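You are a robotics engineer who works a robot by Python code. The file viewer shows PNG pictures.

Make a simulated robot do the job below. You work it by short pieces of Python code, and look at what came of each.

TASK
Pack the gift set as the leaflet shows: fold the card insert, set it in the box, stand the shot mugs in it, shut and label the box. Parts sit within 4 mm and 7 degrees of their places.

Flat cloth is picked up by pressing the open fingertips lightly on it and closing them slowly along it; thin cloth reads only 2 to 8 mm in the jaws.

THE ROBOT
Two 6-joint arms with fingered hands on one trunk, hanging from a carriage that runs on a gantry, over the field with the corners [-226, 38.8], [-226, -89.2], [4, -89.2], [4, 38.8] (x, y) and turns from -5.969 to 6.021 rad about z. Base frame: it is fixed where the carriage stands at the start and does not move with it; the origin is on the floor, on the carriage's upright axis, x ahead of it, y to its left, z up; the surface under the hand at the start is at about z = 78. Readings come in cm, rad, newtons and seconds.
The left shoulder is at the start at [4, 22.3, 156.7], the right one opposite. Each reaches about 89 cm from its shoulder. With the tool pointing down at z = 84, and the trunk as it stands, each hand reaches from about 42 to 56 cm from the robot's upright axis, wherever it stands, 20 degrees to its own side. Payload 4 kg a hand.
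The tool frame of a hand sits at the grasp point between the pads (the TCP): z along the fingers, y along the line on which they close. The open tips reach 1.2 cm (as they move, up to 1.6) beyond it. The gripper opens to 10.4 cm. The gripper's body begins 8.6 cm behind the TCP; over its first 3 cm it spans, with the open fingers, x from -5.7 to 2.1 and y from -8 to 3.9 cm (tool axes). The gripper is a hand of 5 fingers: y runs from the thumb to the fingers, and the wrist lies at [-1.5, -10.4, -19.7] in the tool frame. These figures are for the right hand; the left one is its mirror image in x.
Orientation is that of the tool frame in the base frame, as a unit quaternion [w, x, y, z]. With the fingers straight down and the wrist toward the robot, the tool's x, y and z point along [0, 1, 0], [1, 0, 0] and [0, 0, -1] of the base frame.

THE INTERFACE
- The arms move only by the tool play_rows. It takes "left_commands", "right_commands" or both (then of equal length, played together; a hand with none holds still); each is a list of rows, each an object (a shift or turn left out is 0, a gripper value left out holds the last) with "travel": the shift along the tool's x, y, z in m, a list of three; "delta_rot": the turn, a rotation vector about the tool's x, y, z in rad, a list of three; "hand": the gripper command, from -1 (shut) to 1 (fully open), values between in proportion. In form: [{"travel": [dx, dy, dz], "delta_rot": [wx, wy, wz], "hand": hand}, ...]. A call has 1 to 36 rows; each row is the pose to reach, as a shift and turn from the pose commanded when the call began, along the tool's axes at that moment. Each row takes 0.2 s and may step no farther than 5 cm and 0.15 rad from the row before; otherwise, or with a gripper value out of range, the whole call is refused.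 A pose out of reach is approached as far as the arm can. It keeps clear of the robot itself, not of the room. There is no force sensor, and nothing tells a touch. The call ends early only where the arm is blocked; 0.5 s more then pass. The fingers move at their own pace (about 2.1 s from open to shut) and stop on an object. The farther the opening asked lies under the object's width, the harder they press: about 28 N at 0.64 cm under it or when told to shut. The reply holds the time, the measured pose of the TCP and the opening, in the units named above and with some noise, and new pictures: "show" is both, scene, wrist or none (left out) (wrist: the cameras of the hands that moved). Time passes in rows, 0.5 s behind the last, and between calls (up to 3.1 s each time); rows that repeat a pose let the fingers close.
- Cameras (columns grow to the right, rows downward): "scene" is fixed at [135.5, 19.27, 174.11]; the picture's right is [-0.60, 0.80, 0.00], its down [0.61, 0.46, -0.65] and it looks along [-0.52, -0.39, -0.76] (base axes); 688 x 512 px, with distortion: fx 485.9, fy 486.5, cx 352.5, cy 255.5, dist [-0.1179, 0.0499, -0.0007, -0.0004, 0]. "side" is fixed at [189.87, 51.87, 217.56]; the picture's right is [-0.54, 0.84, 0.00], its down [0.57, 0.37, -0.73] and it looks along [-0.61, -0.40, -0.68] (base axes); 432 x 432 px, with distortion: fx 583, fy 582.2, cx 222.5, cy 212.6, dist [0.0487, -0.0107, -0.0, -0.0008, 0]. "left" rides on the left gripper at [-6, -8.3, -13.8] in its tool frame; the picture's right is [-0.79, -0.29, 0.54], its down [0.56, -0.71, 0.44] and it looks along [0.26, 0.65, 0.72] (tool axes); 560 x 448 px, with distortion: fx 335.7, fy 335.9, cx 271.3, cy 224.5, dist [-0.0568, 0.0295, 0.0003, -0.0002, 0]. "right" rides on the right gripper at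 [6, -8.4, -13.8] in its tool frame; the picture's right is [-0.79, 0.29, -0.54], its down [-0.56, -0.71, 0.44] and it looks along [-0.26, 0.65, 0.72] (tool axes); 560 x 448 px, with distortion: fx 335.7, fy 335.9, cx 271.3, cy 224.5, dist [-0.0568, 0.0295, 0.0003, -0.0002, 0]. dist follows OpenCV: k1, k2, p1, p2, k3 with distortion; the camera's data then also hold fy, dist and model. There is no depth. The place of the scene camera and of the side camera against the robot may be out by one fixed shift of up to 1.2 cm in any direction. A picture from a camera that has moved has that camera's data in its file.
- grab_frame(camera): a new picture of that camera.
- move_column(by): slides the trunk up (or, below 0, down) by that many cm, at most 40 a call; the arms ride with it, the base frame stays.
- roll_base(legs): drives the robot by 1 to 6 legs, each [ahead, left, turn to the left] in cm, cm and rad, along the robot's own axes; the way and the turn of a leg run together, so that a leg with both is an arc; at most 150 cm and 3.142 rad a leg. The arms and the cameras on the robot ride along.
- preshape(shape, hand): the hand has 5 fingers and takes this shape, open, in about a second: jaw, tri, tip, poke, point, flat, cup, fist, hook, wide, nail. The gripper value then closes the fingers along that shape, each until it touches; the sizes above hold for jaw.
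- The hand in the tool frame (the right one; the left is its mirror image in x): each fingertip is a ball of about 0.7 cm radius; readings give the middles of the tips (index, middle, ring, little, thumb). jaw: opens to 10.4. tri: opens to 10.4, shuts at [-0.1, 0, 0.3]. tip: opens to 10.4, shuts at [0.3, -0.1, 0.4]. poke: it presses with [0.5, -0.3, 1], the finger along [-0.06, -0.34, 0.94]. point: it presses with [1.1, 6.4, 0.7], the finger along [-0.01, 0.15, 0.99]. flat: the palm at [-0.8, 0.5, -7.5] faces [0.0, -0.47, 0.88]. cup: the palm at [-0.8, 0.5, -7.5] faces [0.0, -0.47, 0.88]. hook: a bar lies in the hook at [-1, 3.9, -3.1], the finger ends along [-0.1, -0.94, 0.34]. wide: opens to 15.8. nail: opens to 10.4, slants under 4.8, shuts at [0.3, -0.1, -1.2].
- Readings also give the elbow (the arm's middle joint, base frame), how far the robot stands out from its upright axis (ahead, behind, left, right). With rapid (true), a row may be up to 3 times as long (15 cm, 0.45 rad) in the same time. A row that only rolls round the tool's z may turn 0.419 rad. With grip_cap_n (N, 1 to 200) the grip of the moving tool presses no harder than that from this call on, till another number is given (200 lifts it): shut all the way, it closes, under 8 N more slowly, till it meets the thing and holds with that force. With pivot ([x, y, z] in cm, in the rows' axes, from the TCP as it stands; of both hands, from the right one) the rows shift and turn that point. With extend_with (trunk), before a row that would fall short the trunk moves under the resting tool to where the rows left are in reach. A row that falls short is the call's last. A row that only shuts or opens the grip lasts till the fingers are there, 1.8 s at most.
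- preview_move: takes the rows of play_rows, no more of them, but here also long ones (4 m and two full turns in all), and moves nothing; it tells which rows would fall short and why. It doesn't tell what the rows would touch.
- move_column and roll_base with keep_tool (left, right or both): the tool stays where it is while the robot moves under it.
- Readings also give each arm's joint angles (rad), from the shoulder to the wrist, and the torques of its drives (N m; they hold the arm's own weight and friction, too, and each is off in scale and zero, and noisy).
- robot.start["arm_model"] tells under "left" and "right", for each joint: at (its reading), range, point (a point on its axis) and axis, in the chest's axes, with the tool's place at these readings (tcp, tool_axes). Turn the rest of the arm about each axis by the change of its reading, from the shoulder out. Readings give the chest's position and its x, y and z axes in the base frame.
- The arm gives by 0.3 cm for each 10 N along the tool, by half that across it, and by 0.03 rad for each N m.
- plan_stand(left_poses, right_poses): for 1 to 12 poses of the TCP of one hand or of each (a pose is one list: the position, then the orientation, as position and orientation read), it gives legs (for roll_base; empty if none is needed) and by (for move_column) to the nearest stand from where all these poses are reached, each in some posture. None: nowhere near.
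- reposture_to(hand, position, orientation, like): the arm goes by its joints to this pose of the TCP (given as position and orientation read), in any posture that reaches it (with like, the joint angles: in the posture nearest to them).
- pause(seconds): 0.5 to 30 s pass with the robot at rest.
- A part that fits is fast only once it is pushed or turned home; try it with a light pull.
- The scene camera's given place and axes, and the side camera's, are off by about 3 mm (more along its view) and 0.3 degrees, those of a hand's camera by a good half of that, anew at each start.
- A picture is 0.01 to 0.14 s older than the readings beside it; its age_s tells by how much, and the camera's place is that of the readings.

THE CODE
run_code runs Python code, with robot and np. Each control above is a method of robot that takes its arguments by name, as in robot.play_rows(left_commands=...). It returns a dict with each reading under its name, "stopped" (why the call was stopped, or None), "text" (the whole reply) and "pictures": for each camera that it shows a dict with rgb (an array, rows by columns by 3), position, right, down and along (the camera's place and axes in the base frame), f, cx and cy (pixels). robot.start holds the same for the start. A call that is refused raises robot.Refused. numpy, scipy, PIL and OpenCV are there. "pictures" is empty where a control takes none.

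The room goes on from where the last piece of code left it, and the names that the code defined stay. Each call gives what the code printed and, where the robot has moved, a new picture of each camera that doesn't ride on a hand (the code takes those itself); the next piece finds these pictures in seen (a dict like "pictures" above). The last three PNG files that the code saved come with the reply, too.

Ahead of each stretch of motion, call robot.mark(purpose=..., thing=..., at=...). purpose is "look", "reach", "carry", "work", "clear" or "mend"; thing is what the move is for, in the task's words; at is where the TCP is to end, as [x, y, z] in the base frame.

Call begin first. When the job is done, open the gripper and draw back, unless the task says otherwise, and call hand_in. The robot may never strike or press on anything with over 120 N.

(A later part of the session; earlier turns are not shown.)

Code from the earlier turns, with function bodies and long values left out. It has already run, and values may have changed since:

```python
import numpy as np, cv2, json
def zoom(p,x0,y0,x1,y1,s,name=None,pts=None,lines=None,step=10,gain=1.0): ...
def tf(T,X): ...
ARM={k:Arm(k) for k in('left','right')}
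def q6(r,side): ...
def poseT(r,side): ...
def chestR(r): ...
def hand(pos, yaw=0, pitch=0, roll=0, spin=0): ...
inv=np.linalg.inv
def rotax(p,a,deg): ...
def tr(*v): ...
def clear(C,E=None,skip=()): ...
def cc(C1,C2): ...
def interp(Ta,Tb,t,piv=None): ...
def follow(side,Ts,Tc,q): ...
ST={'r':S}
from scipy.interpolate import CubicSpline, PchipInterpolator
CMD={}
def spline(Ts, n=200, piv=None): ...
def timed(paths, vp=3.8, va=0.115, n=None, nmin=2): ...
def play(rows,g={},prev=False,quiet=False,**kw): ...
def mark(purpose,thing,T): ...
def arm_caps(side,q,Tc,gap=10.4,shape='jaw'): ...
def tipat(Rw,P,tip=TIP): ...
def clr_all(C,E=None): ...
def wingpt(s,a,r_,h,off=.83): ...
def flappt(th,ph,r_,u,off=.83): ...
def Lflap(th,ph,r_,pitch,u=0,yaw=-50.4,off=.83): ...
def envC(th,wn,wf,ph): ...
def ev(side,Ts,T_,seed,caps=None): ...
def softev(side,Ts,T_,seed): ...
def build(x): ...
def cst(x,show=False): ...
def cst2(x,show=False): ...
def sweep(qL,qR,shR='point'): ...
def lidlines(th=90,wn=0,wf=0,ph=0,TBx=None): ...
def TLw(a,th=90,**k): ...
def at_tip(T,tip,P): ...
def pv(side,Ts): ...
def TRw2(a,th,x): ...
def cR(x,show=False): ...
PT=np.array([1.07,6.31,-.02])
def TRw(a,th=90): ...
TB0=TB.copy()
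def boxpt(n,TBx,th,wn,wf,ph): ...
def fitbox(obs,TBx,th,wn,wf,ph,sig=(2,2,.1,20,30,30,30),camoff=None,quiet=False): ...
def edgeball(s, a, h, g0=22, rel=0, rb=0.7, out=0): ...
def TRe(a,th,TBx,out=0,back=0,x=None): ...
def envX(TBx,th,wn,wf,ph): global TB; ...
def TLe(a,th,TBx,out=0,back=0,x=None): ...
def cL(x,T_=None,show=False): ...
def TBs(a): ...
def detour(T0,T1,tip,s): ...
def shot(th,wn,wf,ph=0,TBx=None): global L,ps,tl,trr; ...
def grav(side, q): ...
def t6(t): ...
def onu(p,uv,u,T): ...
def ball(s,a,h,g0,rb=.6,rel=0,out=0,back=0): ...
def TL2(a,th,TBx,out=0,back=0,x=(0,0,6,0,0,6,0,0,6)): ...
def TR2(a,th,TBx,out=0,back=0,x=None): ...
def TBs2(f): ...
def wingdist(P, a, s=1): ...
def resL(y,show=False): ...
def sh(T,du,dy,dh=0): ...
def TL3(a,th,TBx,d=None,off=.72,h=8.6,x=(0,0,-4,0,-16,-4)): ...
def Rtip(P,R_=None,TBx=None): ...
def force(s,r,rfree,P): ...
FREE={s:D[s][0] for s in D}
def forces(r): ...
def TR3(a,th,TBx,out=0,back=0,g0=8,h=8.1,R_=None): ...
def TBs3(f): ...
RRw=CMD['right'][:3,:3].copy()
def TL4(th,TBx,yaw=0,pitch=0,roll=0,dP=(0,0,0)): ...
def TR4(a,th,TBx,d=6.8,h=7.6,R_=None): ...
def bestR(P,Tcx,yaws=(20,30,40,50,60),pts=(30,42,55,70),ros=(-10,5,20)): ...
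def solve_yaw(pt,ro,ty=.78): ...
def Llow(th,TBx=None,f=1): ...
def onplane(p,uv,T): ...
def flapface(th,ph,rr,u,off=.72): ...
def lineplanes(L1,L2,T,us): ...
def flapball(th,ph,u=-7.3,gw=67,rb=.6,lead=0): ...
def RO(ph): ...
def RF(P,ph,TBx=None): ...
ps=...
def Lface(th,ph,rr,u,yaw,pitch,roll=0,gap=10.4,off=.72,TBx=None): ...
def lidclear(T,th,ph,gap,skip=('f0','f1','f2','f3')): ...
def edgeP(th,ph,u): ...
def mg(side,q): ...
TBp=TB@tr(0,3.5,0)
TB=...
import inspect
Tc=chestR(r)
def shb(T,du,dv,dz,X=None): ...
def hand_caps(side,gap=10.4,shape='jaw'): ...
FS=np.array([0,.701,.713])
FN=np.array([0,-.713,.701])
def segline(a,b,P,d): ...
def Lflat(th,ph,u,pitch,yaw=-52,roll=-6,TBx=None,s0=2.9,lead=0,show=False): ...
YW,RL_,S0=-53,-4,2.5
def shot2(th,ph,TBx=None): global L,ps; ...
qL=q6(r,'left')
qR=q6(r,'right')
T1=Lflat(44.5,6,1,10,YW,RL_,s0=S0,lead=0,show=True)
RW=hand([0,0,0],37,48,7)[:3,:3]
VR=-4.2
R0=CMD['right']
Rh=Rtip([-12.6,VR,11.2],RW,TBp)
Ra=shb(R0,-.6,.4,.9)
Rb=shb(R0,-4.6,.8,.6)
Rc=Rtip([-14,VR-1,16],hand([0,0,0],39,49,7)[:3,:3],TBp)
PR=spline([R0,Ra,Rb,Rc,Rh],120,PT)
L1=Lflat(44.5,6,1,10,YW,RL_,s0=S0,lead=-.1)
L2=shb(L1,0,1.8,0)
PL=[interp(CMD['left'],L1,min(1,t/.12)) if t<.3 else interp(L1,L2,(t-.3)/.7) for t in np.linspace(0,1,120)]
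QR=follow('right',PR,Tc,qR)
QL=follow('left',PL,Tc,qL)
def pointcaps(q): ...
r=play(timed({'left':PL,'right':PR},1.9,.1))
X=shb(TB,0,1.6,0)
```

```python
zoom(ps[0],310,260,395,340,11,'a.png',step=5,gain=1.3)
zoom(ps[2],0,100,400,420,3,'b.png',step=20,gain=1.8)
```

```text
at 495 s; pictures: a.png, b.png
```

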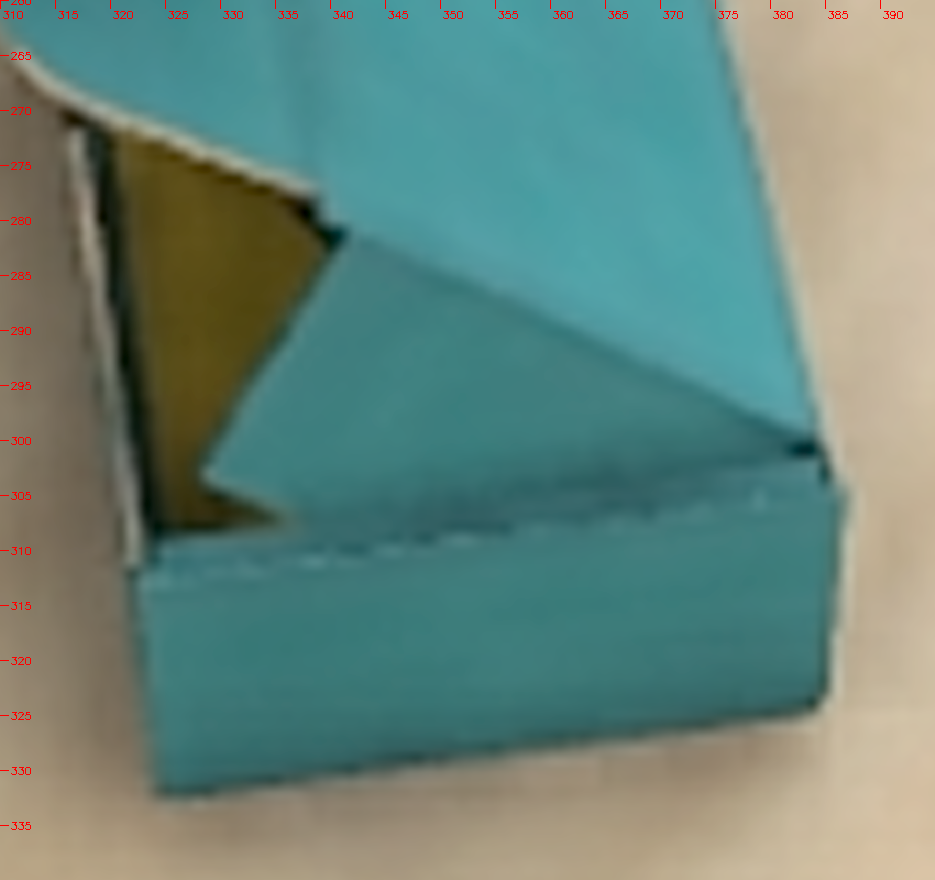

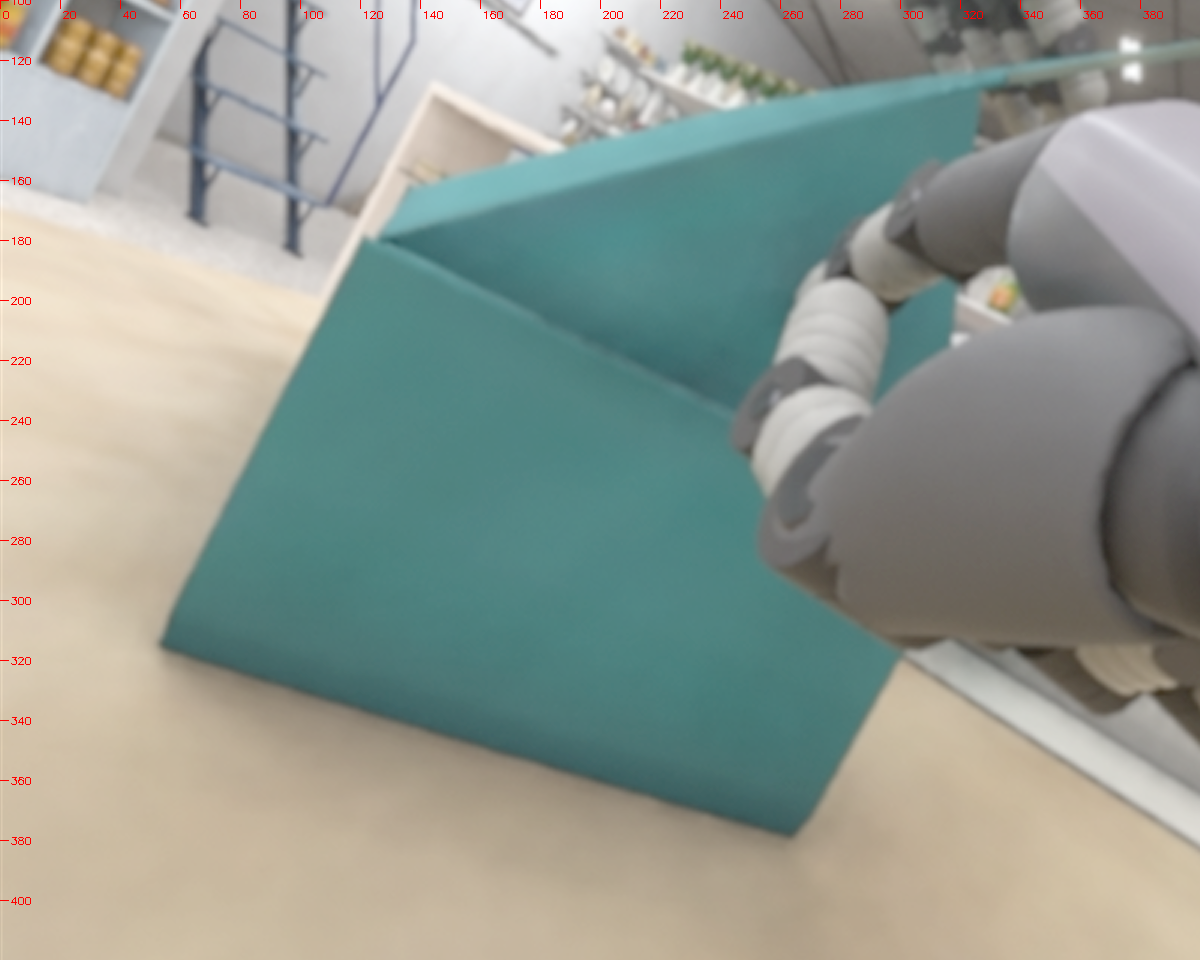

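```python
obs=[(ps[0],('B',[12.35,-6.95,0]),(324.0,332.6)),(ps[0],('B',[12.35,6.95,0]),(385.2,324.4)),(ps[0],('B',[12.35,6.95,8.23]),(387,304.3)),(ps[0],('B',[12.35,-6.95,8.23]),(321.8,312.8)),
(ps[0],('L',[11.28,0,13.5]),(339,279.8)),(ps[0],('F',[11.28+7.2,0,10.05]),(328.3,303.5)),
(ps[2],('B',[-12.35,6.95,0]),(53,315.3)),(ps[2],('B',[-12.35,-6.95,0]),(265,379)),(ps[2],('B',[-12.35,6.95,8.23]),(120.8,178.8)),
(ps[3],('L',[-11.28,0,13.5]),(454,133.5)),(ps[3],('L',[11.28,0,13.5]),(124.5,386))]
X,an=fitbox(obs,shb(TB,0,1.6,0),44.5,92,92,6);print(inv(TB)@X,np.degrees(np.arctan2(X[1,0],X[0,0])),np.degrees(np.arctan2(TB0[1,0],TB0[0,0])))
```

```text
res [-0.   0.6 -2.2  0.5 -2.  -0.1  0.8 -0.2  0.7  0.   0.9 -0.1 -0.2 -0.3 -1.2  0.   1.4  0.6  0.1  0.   0.6 -0.1] 
d [-0.12 -0.12  0.04] angles [43.4 92.  89.2  6. ] cam offs (box axes) [[-0.05, -0.02, 0.06], [-0.07, 0.02, 0.07], [0.15, 0.01, 0.17]]
[[ 1.   -0.04  0.   -0.11]
 [ 0.04  1.    0.    1.48]
 [ 0.    0.    1.    0.  ]
 [ 0.    0.    0.    1.  ]] 46.00291657495593 39.64867942305296
at 495 s; pictures: none, as the robot has not moved
```

```python
TBold=TB.copy();TB=X.copy();r=ST['r'];qL=q6(r,'left');qR=q6(r,'right')
Cc_=tf(inv(CMD['left']),tf(TB,edgeP(43.4,6,2.2)));print('edge in tool',Cc_,Cc_@FS,Cc_@FN)
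RL_=1.0
L3=tipat(hand([0,0,0],YW,8,RL_)[:3,:3],tf(TB,edgeP(43.4,6,2.2)+[-.3,2.1,0]),Cc_)
PL=spline([CMD['left'],L3],40,Cc_);QL=follow('left',PL,Tc,qL);print(QL[-1])
r=play(timed({'left':PL},.7,.04))
X=shb(TB,-.2,2.0,0);shot2(43.4,6,X);print(r['left_fingertips'])
_=force('left',r,FREE['left'],tf(poseT(r,'left'),[1,7,-3.4]))
zoom(ps[0],310,260,405,340,10,'b.png',step=5,gain=1.3)
zoom(ps[2],0,100,400,420,3,'c.png',step=20,gain=1.8)
```

```text
edge in tool [ 2.45  7.46 -3.34] 2.8505050544592243 -7.658923232299603
[ 0.99 -0.09  1.07  0.29 -1.36 -0.46]
t 496.7 stopped None base [3.5, -11.78, -0.369] chest [3.74, -12.19, 119.88]
left [79.08, -24.4, 95.91] [0.07, 0.944, 0.319, 0.035] gap 9.63 q [ 0.98 -0.09  1.09  0.29 -1.35 -0.46]
left meas-cmd [0.08 0.01 0.19] [-0.58 -0.73  0.42]
left tips [[-2.1, -10.2, 21.9], [0.3, -11.7, 21.4], [2.9, -11.3, 21.8], [5.7, -8.9, 22.5], [-4.0, -5.5, 23.2]] right [-12.47  -3.56  11.26]
[[-1.58, 9.58, -2.65], [1.01, 10.62, -1.94], [3.52, 9.85, -2.43], [5.93, 7.29, -3.49], [-4.1, 5.52, -4.7]]
left dt [-3.56 -0.52 -1.5   0.   -1.13 -0.09] F on thing (box axes) [-1.5  3.1 -3.3]
at 497 s; pictures: scene, side, a.png, b.png, c.png
```

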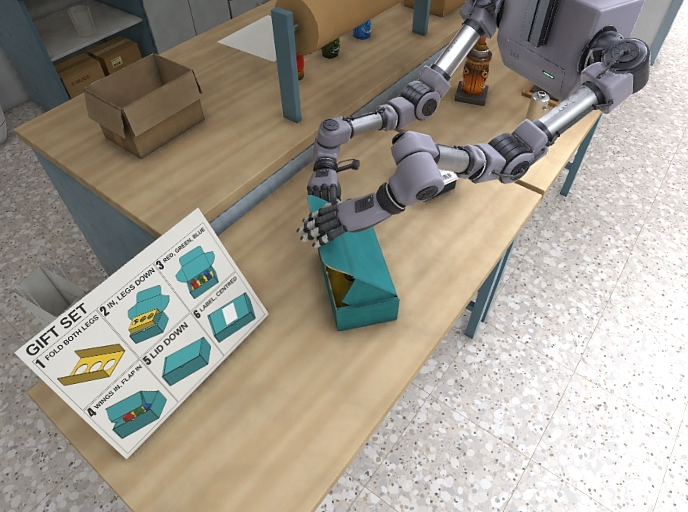

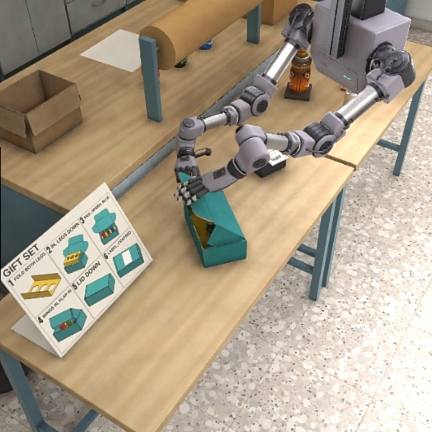

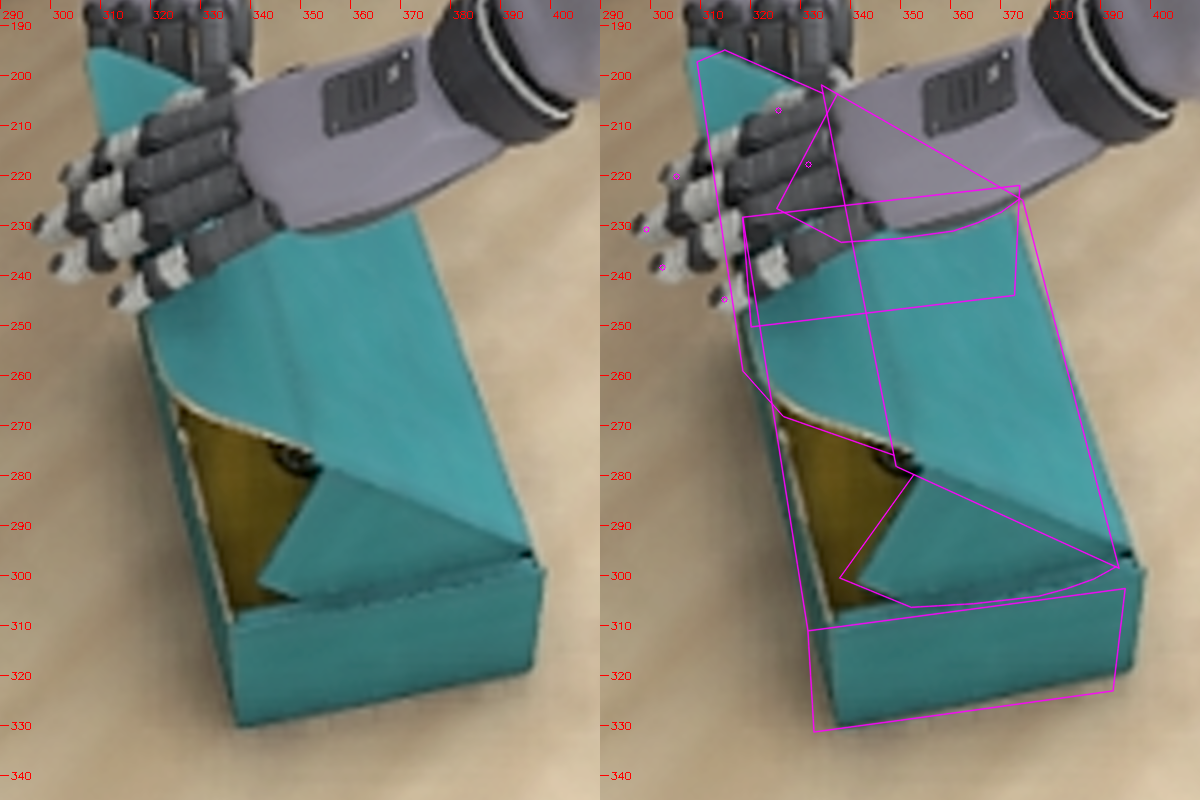

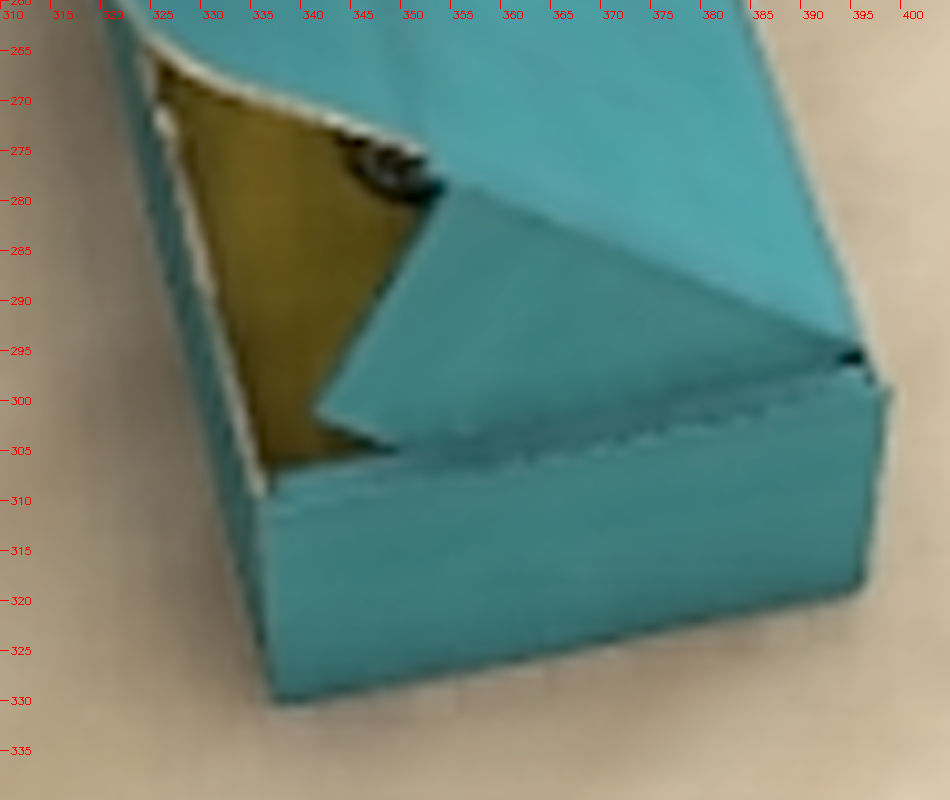

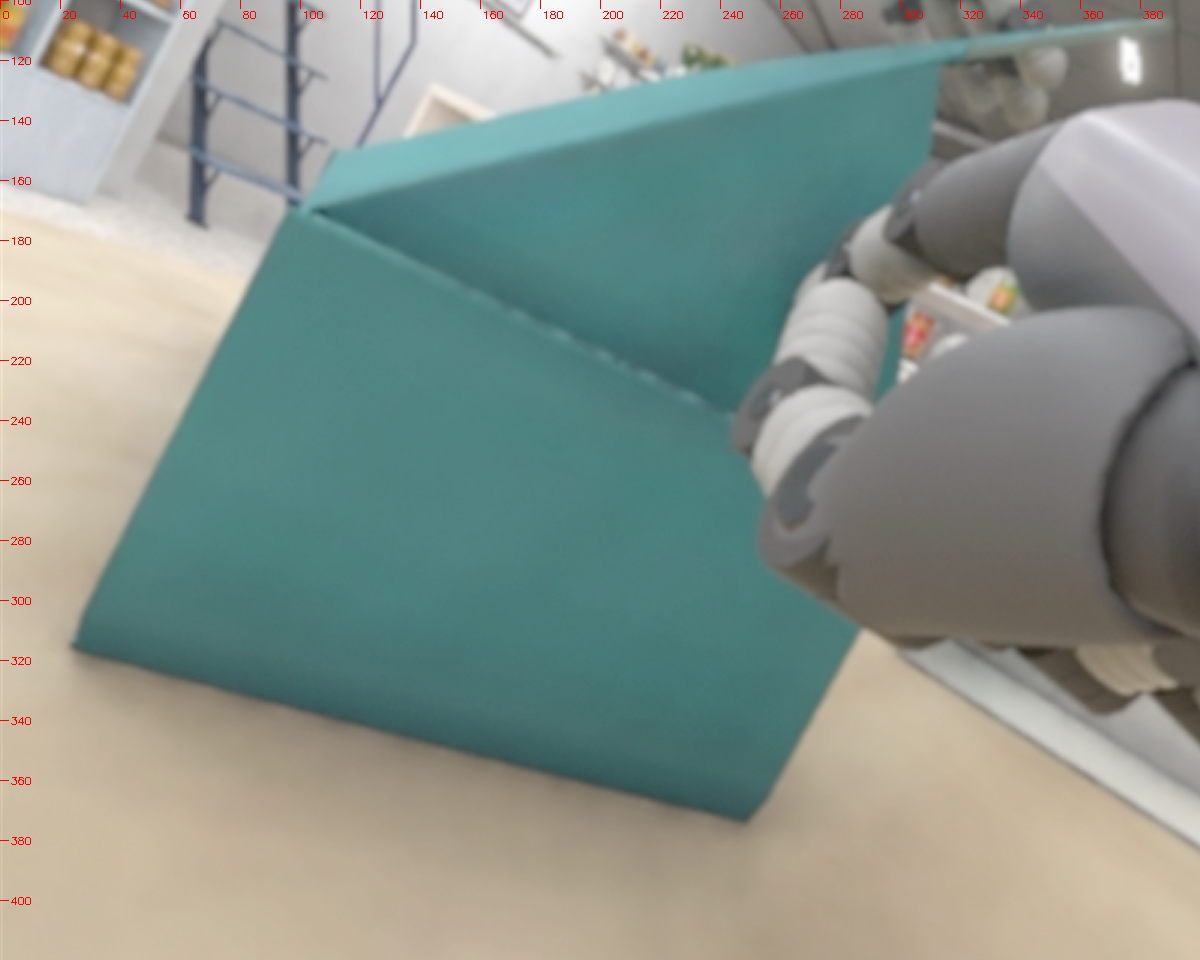

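```python
obs=[(ps[0],('B',[12.35,-6.95,0]),(337.3,330.6)),(ps[0],('B',[12.35,6.95,0]),(396.3,319.0)),(ps[0],('B',[12.35,6.95,8.23]),(398.8,298.6)),(ps[0],('B',[12.35,-6.95,8.23]),(335.8,311.3)),
(ps[0],('L',[11.28,0,13.5]),(352.6,277)),(ps[0],('F',[11.28+7.2,0,10.05]),(341.3,301.5)),
(ps[2],('B',[-12.35,6.95,0]),(23.3,315.7)),(ps[2],('B',[-12.35,-6.95,0]),(249.3,374.3)),(ps[2],('B',[-12.35,6.95,8.23]),(96,168.3)),(ps[2],('L',[-11.28,0,13.5]),(323,116.5))]
X,an=fitbox(obs,X,43.4,92,92,6);print(inv(TB)@X,np.degrees(np.arctan2(X[1,0],X[0,0])),X[:3,3]-TB0[:3,3])
TB=X.copy();shot2(an[0],6);print(tf(inv(TB),tf(CMD['right'],PT)))
```

```text
res [-0.5  0.5 -1.1  0.4 -0.9  0.1  0.6 -1.4  0.6  0.2  1.9 -0.3 -0.7 -0.4  0.   0.3  1.3  0.3 -0.3  0.4] 
d [-0.42  0.15  0.07] angles [42.8 92.  89.2  6. ] cam offs (box axes) [[0.01, -0.02, 0.01], [-0.01, 0.02, 0.12]]
[[ 1.   -0.07  0.   -0.62]
 [ 0.07  1.    0.    2.15]
 [ 0.    0.    1.    0.  ]
 [ 0.    0.    0.    1.  ]] 49.898256237152545 [-2.82 -0.96  0.  ]
left tips [[-2.4, -10.2, 21.9], [-0.1, -11.9, 21.4], [2.5, -11.6, 21.8], [5.5, -9.5, 22.5], [-3.9, -5.4, 23.2]] right [-12.28  -2.88  11.26]
[-12.18  -3.    11.2 ]
at 497 s; pictures: a.png, b.png, c.png
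```

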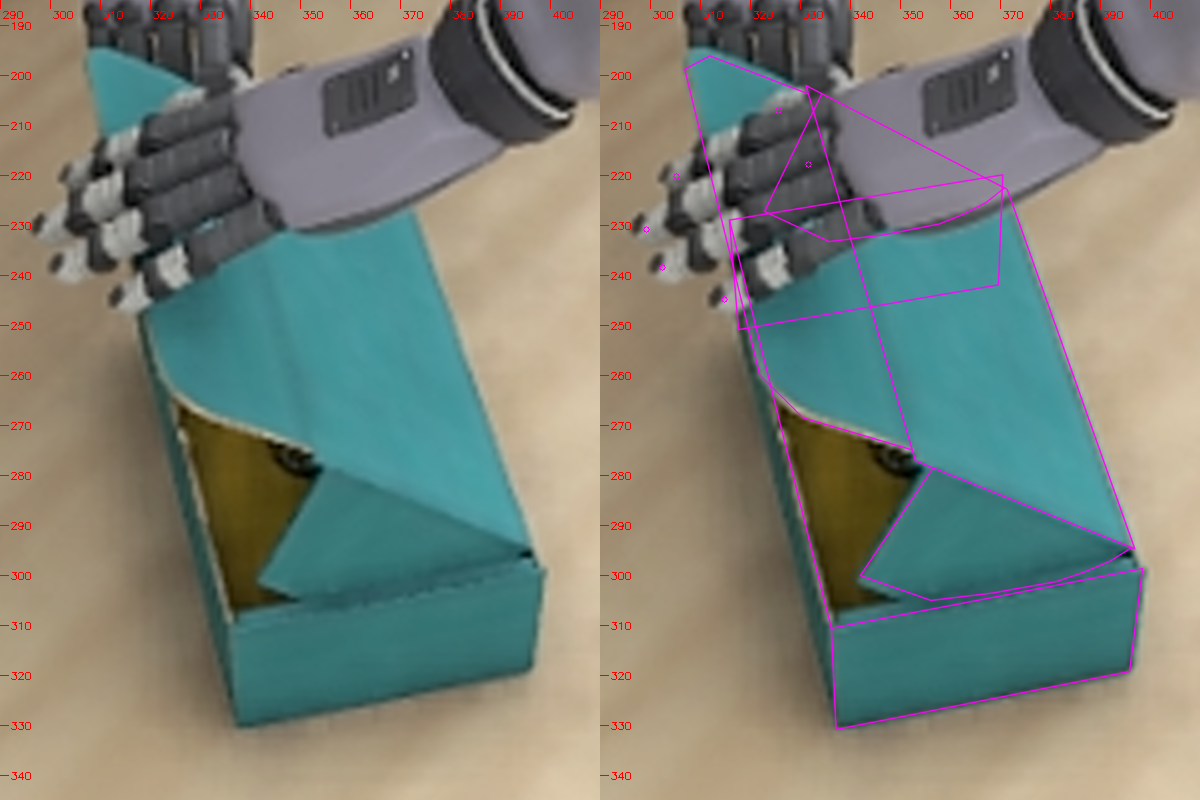

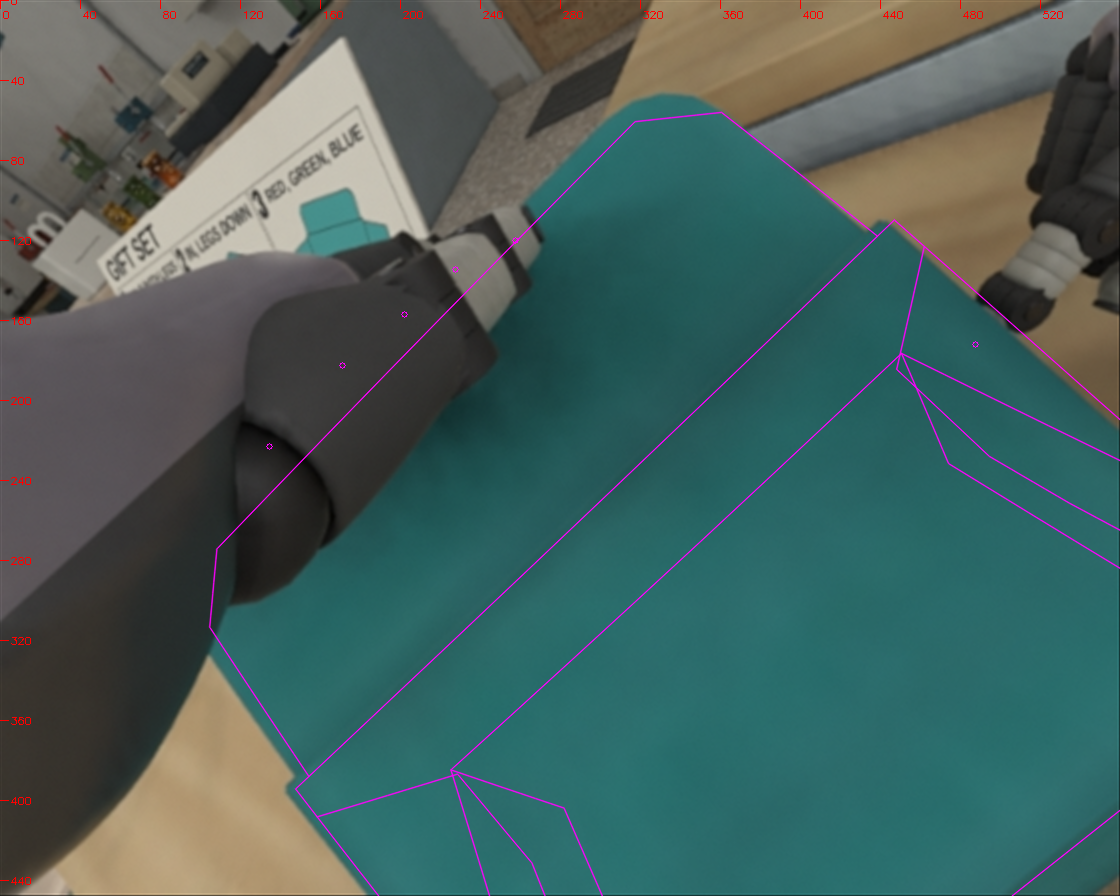

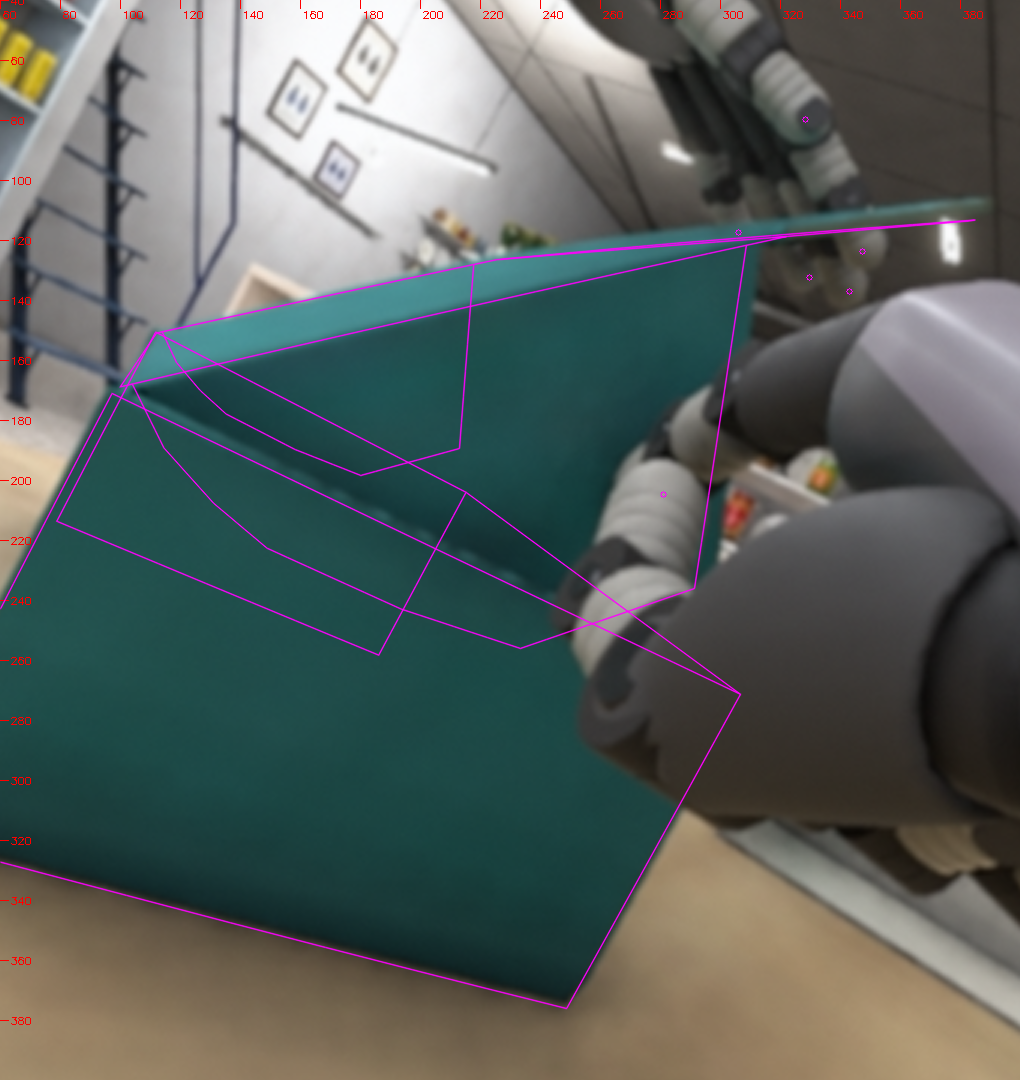

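```python
VR=-3.5
Ra=Rtip([-12.15,VR,9.3],RW);Rp=Rtip([-12.2,VR,7.3],RW)
PR=spline([CMD['right'],Ra,Rp],40,PT);QR=follow('right',PR,Tc,qR);print(QR[-1])
mark('work','box',Rp)
r=play(timed({'right':PR},.7,.05))
shot2(42.8,6);_=force('right',r,FREE['right'],tf(poseT(r,'right'),PT));print(r['right_fingertips'][0])
```

```text
[ 0.81 -0.03  0.65  1.52 -1.   -1.52]
t 499.0 stopped None base [3.5, -11.78, -0.369] chest [3.76, -12.21, 119.88]
right [68.7, -38.63, 81.02] [0.136, 0.424, 0.803, 0.396] gap 0.02 q [ 0.79 -0.02  0.68  1.53 -1.01 -1.52]
right meas-cmd [-0.03  0.09  0.42] [ 0.5  -1.08  0.28]
left tips [[-2.3, -10.3, 21.5], [-0.1, -12.0, 21.3], [2.6, -11.7, 21.7], [5.3, -9.7, 22.5], [-3.9, -5.5, 23.2]] right [-12.1   -3.44   8.77]
right dt [-3.42  1.49 -3.13 -1.75  0.74 -0.13] F on thing (box axes) [ 1.5 -2.5 -7.8]
[1.13, 7.14, -0.54]
at 499 s; pictures: scene, side, a.png, b.png, c.png
```

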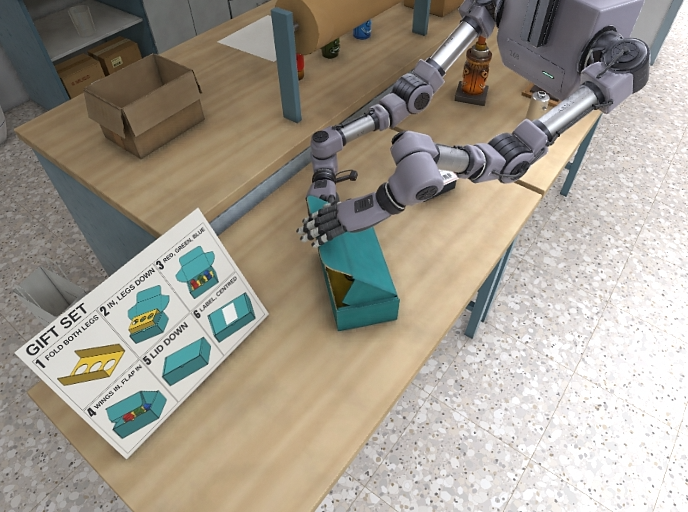

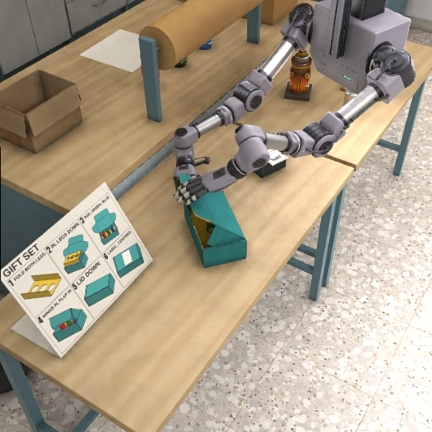

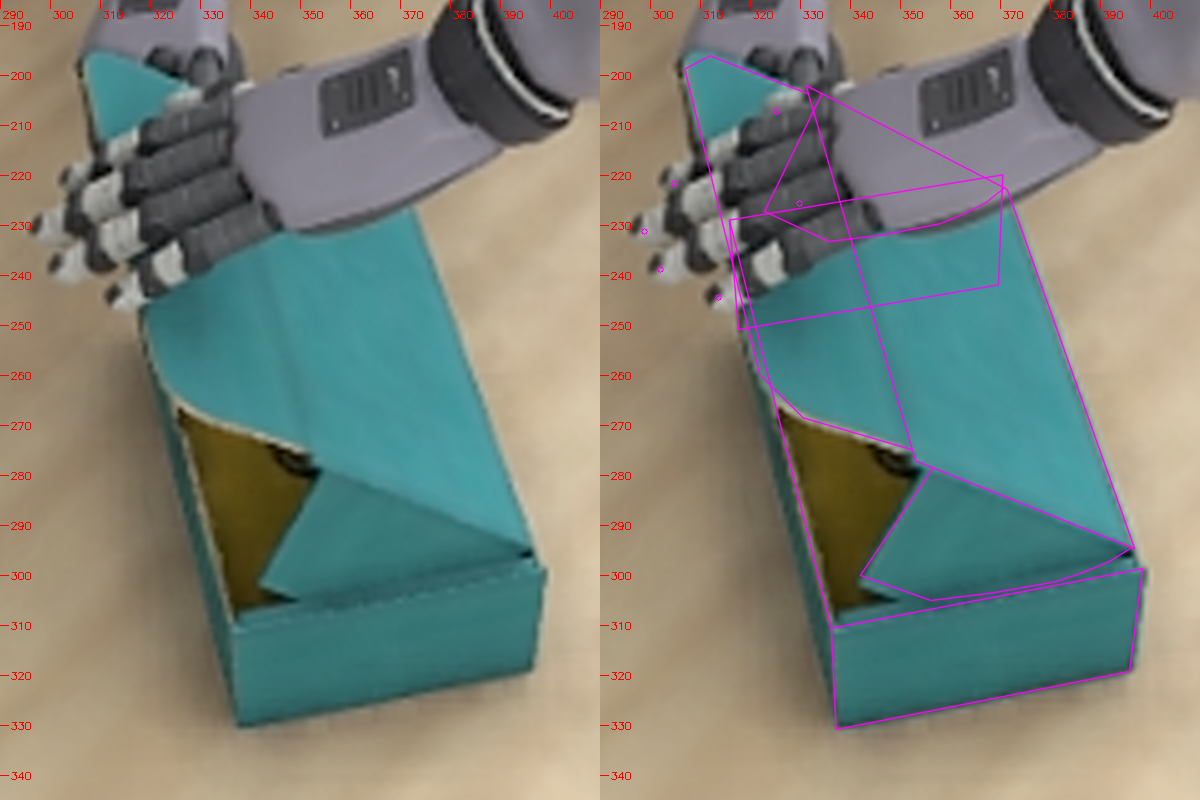

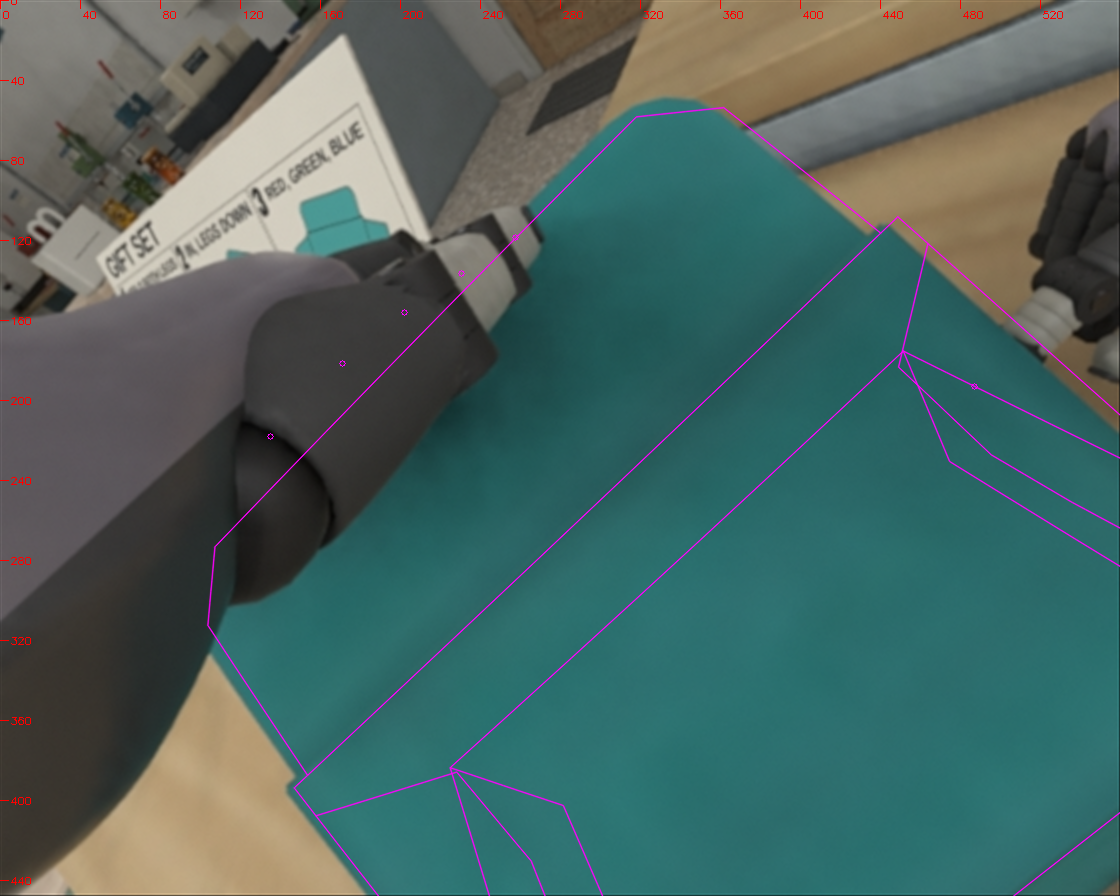

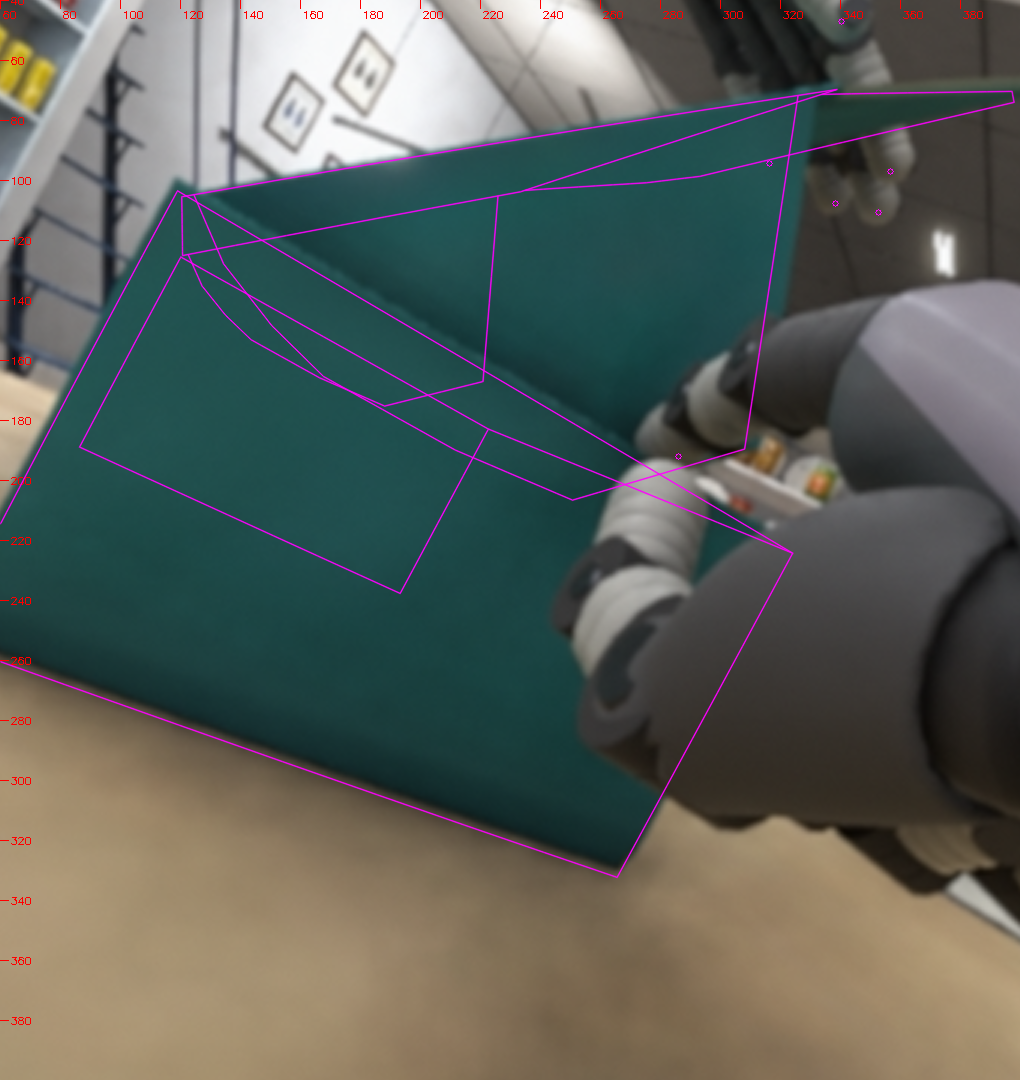

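```python
print(r['left_fingertips'])
Rp=Rtip([-12.2,VR+.2,7.05],RW)
r=play({'right':[Rp,Rp]},grip_cap_n=200)
_=force('right',r,FREE['right'],tf(poseT(r,'right'),PT));print(r['right_fingertips'][0],tf(inv(TB),tf(poseT(r,'right'),np.array(r['right_fingertips'][0]))),r['left_fingertips'],r['right_joint torques'],FREE['right'])
_=force('left',r,FREE['left'],tf(poseT(r,'left'),[1,7,-3.4]))
```

```text
[[-1.57, 9.54, -2.37], [1.01, 10.62, -1.94], [3.52, 9.85, -2.43], [5.83, 7.48, -3.54], [-4.1, 5.52, -4.7]]
t 499.9 stopped None base [3.5, -11.78, -0.369] chest [3.65, -12.2, 119.98]
right [68.63, -38.59, 81.16] [0.137, 0.425, 0.801, 0.399] gap 0.02 q [ 0.78 -0.02  0.7   1.54 -1.01 -1.52]
right meas-cmd [0.05 0.   0.81] [ 0.83 -1.3   0.09]
right dt [-8.65  1.37 -5.59 -3.09  0.41 -0.31] F on thing (box axes) [  2.3  -0.9 -13.9]
[1.13, 6.96, -0.3] [-12.09  -3.36   8.65] [[-1.5, 9.52, -2.39], [1.01, 10.62, -1.94], [3.52, 9.85, -2.43], [5.83, 7.48, -3.54], [-4.1, 5.52, -4.7]] [12.38, -0.69, -0.25, 3.01, -2.02, 0.09, -0.15] (array([ 0.69, -0.05,  0.99,  1.36, -1.02, -1.27]), [20.51, -2.37, -0.39, 9.08, 0.8, 0.07, 0.16])
left dt [-2.43  0.16 -1.31 -0.32 -0.73 -0.1 ] F on thing (box axes) [ 0.3  2.2 -2.6]
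at 500 s; pictures: scene, side
```

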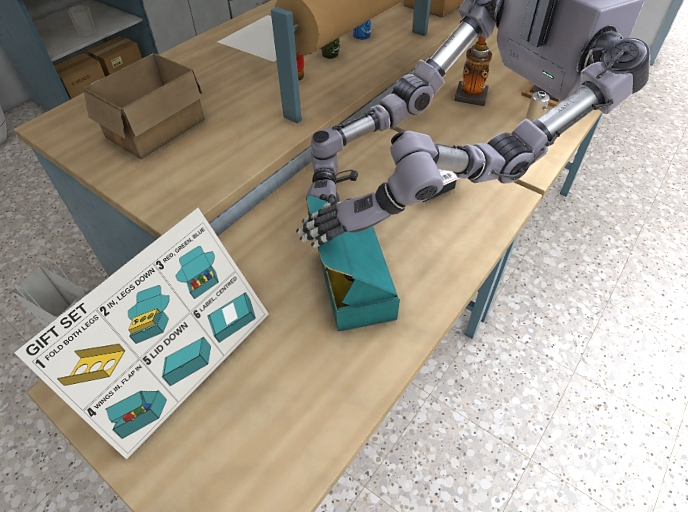

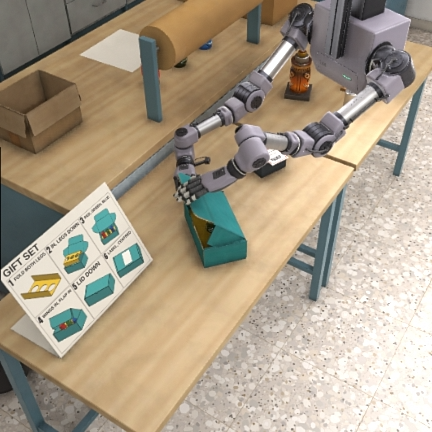

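```python
r=ST['r'];qL=q6(r,'left');qR=q6(r,'right');Tc=chestR(r)
LF0=CMD['left'].copy();E0=edgeP(43,5,0);print('edge in tool',(lambda c:(c,c@FS,c@FN))(tf(inv(poseT(r,'left')),tf(TB,E0))))
def Lfold(th,ph,dl,lead=0,TBx=None):
    X=TB if TBx is None else TBx;P=edgeP(th,ph,0);e=P-np.array([0,6.9,8.27]);P=P-lead*e/np.linalg.norm(e)
    return X@tr(*P)@rotax([0,0,0],[1,0,0],dl)@tr(*-E0)@inv(TB)@LF0
K1=[(43,5,0,0),(42.5,16,1,.75),(43,32,4,.35),(46,55,9,.2),(51,76,14,.2),(57,95,19,.2),(60,103,22,.2)]
q=qL
for th,ph,dl,ld in K1:
    T=Lfold(th,ph,dl,ld);q,e=ARM['left'].ik(inv(Tc)@T,q);C=arm_caps('left',q,Tc,10.4,'flat');E=envX(TB,th,92,92,ph)
    o=clr_all(C,{k:E[k] for k in('lid','flap','front')});fd=TB[:3,:3].T@T[:3,:3]@FS
    print(th,ph,edgeP(th,ph,0).round(1),'finger slope %.0f flap %.0f'%(np.degrees(np.arctan2(fd[2],-fd[1])),th-ph),round(e,2),q.round(2),round(mg('left',q),2),[x for x in o if x[1] in('palm','th','flange','cam')][:3],[x for x in o if x[2]=='front'][0],cc(C,pointcaps(qR)))
print(ARM['left'].lo if hasattr(ARM['left'],'lo') else vars(ARM['left']).keys())
```

```text
edge in tool (array([ 0.33,  7.42, -3.  ]), np.float64(3.061046626783399), np.float64(-7.390161089704655))
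43 5 [ 0.  -8.8 22. ] finger slope -38 flap 38 0.0 [ 0.99 -0.09  1.08  0.3  -1.36 -0.46] 0.32 [(2.0, 'th', 'flap'), (5.2, 'th', 'lid'), (6.1, 'palm', 'flap')] (12.8, 'f0', 'front') (15.8, 'th', 'f0')
42.5 16 [ 0.  -9.6 20.7] finger slope -39 flap 26 0.0 [ 0.99 -0.09  1.03  0.29 -1.33 -0.47] 0.32 [(1.4, 'th', 'flap'), (3.9, 'th', 'lid'), (5.6, 'palm', 'flap')] (11.1, 'f0', 'front') (14.4, 'th', 'f0')
43 32 [  0.  -10.2  18.9] finger slope -42 flap 11 0.0 [ 1.05 -0.09  0.88  0.28 -1.29 -0.48] 0.31 [(0.8, 'th', 'flap'), (3.3, 'th', 'lid'), (4.8, 'palm', 'flap')] (9.9, 'f0', 'front') (13.5, 'th', 'f0')
46 55 [ 0.  -9.7 16.8] finger slope -47 flap -9 0.0 [ 1.1  -0.09  0.77  0.26 -1.31 -0.47] 0.31 [(0.0, 'th', 'flap'), (2.0, 'th', 'lid'), (3.3, 'palm', 'flap')] (7.9, 'f0', 'front') (12.1, 'th', 'f0')
51 76 [ 0.  -8.3 15.7] finger slope -52 flap -25 0.0 [ 1.1  -0.1   0.76  0.23 -1.39 -0.45] 0.31 [(-0.7, 'th', 'flap'), (0.6, 'th', 'lid'), (1.9, 'palm', 'flap')] (6.1, 'f0', 'front') (11.2, 'th', 'f0')
57 95 [ 0.  -6.2 15.1] finger slope -57 flap -38 0.0 [ 1.09 -0.1   0.8   0.21 -1.51 -0.43] 0.31 [(-0.8, 'th', 'flap'), (-0.2, 'th', 'lid'), (0.9, 'palm', 'flap')] (4.3, 'f1', 'front') (10.8, 'th', 'f0')
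60 103 [ 0.  -5.2 14.9] finger slope -60 flap -43 0.0 [ 1.1  -0.1   0.81  0.19 -1.56 -0.42] 0.31 [(-0.8, 'th', 'flap'), (-0.4, 'th', 'lid'), (0.7, 'palm', 'flap')] (3.8, 'f1', 'front') (10.5, 'f0', 'f0')
dict_keys(['side', 'q0', 'rng', 'p', 'a', 'M', 'K', 'K2'])
at 500 s; pictures: none, as the robot has not moved
```

```python
def kpath(K,n):
    K=np.array(K,float);s=np.r_[0,np.cumsum([np.linalg.norm(edgeP(*a[:2],0)-edgeP(*b[:2],0))+abs(a[3]-b[3]) for a,b in zip(K[:-1],K[1:])])]
    return [Lfold(*k) for k in PchipInterpolator(s,K)(np.linspace(0,s[-1],n))]
Rp=Rtip([-12.12,VR+.2,6.7],RW)
PL=[LF0]+kpath(K1[:3],11)[1:];PR=[interp(CMD['right'],Rp,min(1,(i+1)/2)) for i in range(len(PL))]
mark('work','box flap',PL[-1])
r=play({'left':PL,'right':PR})
shot2(43,32);print(r['left_fingertips'],r['right_fingertips'][0])
_=force('left',r,FREE['left'],tf(poseT(r,'left'),[1,7,-3.4]));_=force('right',r,FREE['right'],tf(poseT(r,'right'),PT))
```

```text
t 502.6 stopped None base [3.5, -11.78, -0.369] chest [3.83, -12.22, 119.92]
left [80.01, -25.19, 93.29] [0.04, 0.947, 0.32, 0.016] gap 0.0 q [ 1.04 -0.09  0.9   0.28 -1.29 -0.47]
right [68.87, -38.49, 81.5] [0.141, 0.419, 0.799, 0.408] gap 0.02 q [ 0.8  -0.02  0.67  1.58 -1.02 -1.55]
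left meas-cmd [ 0.37 -0.24  0.37] [-0.56 -0.63  0.39]
right meas-cmd [0.24 0.04 1.5 ] [ 1.46 -2.41  0.5 ]
left tips [[-2.3, -11.8, 18.3], [-0.1, -13.3, 18.0], [2.5, -13.1, 18.5], [5.3, -11.2, 19.4], [-3.9, -7.0, 20.3]] right [-12.06  -3.19   8.62]
[[-1.52, 9.62, -2.32], [1.01, 10.62, -1.94], [3.52, 9.85, -2.43], [5.83, 7.48, -3.54], [-4.1, 5.52, -4.7]] [1.27, 6.51, -0.1]
left dt [-3.9   0.79 -2.29 -0.56 -1.37 -0.13] F on thing (box axes) [ 0.5  5.2 -3.8]
right dt [-14.19   4.57  -9.98  -5.61   1.42  -0.5 ] F on thing (box axes) [  1.7  -3.2 -24.4]
at 503 s; pictures: scene, side, a.png, b.png, c.png
```

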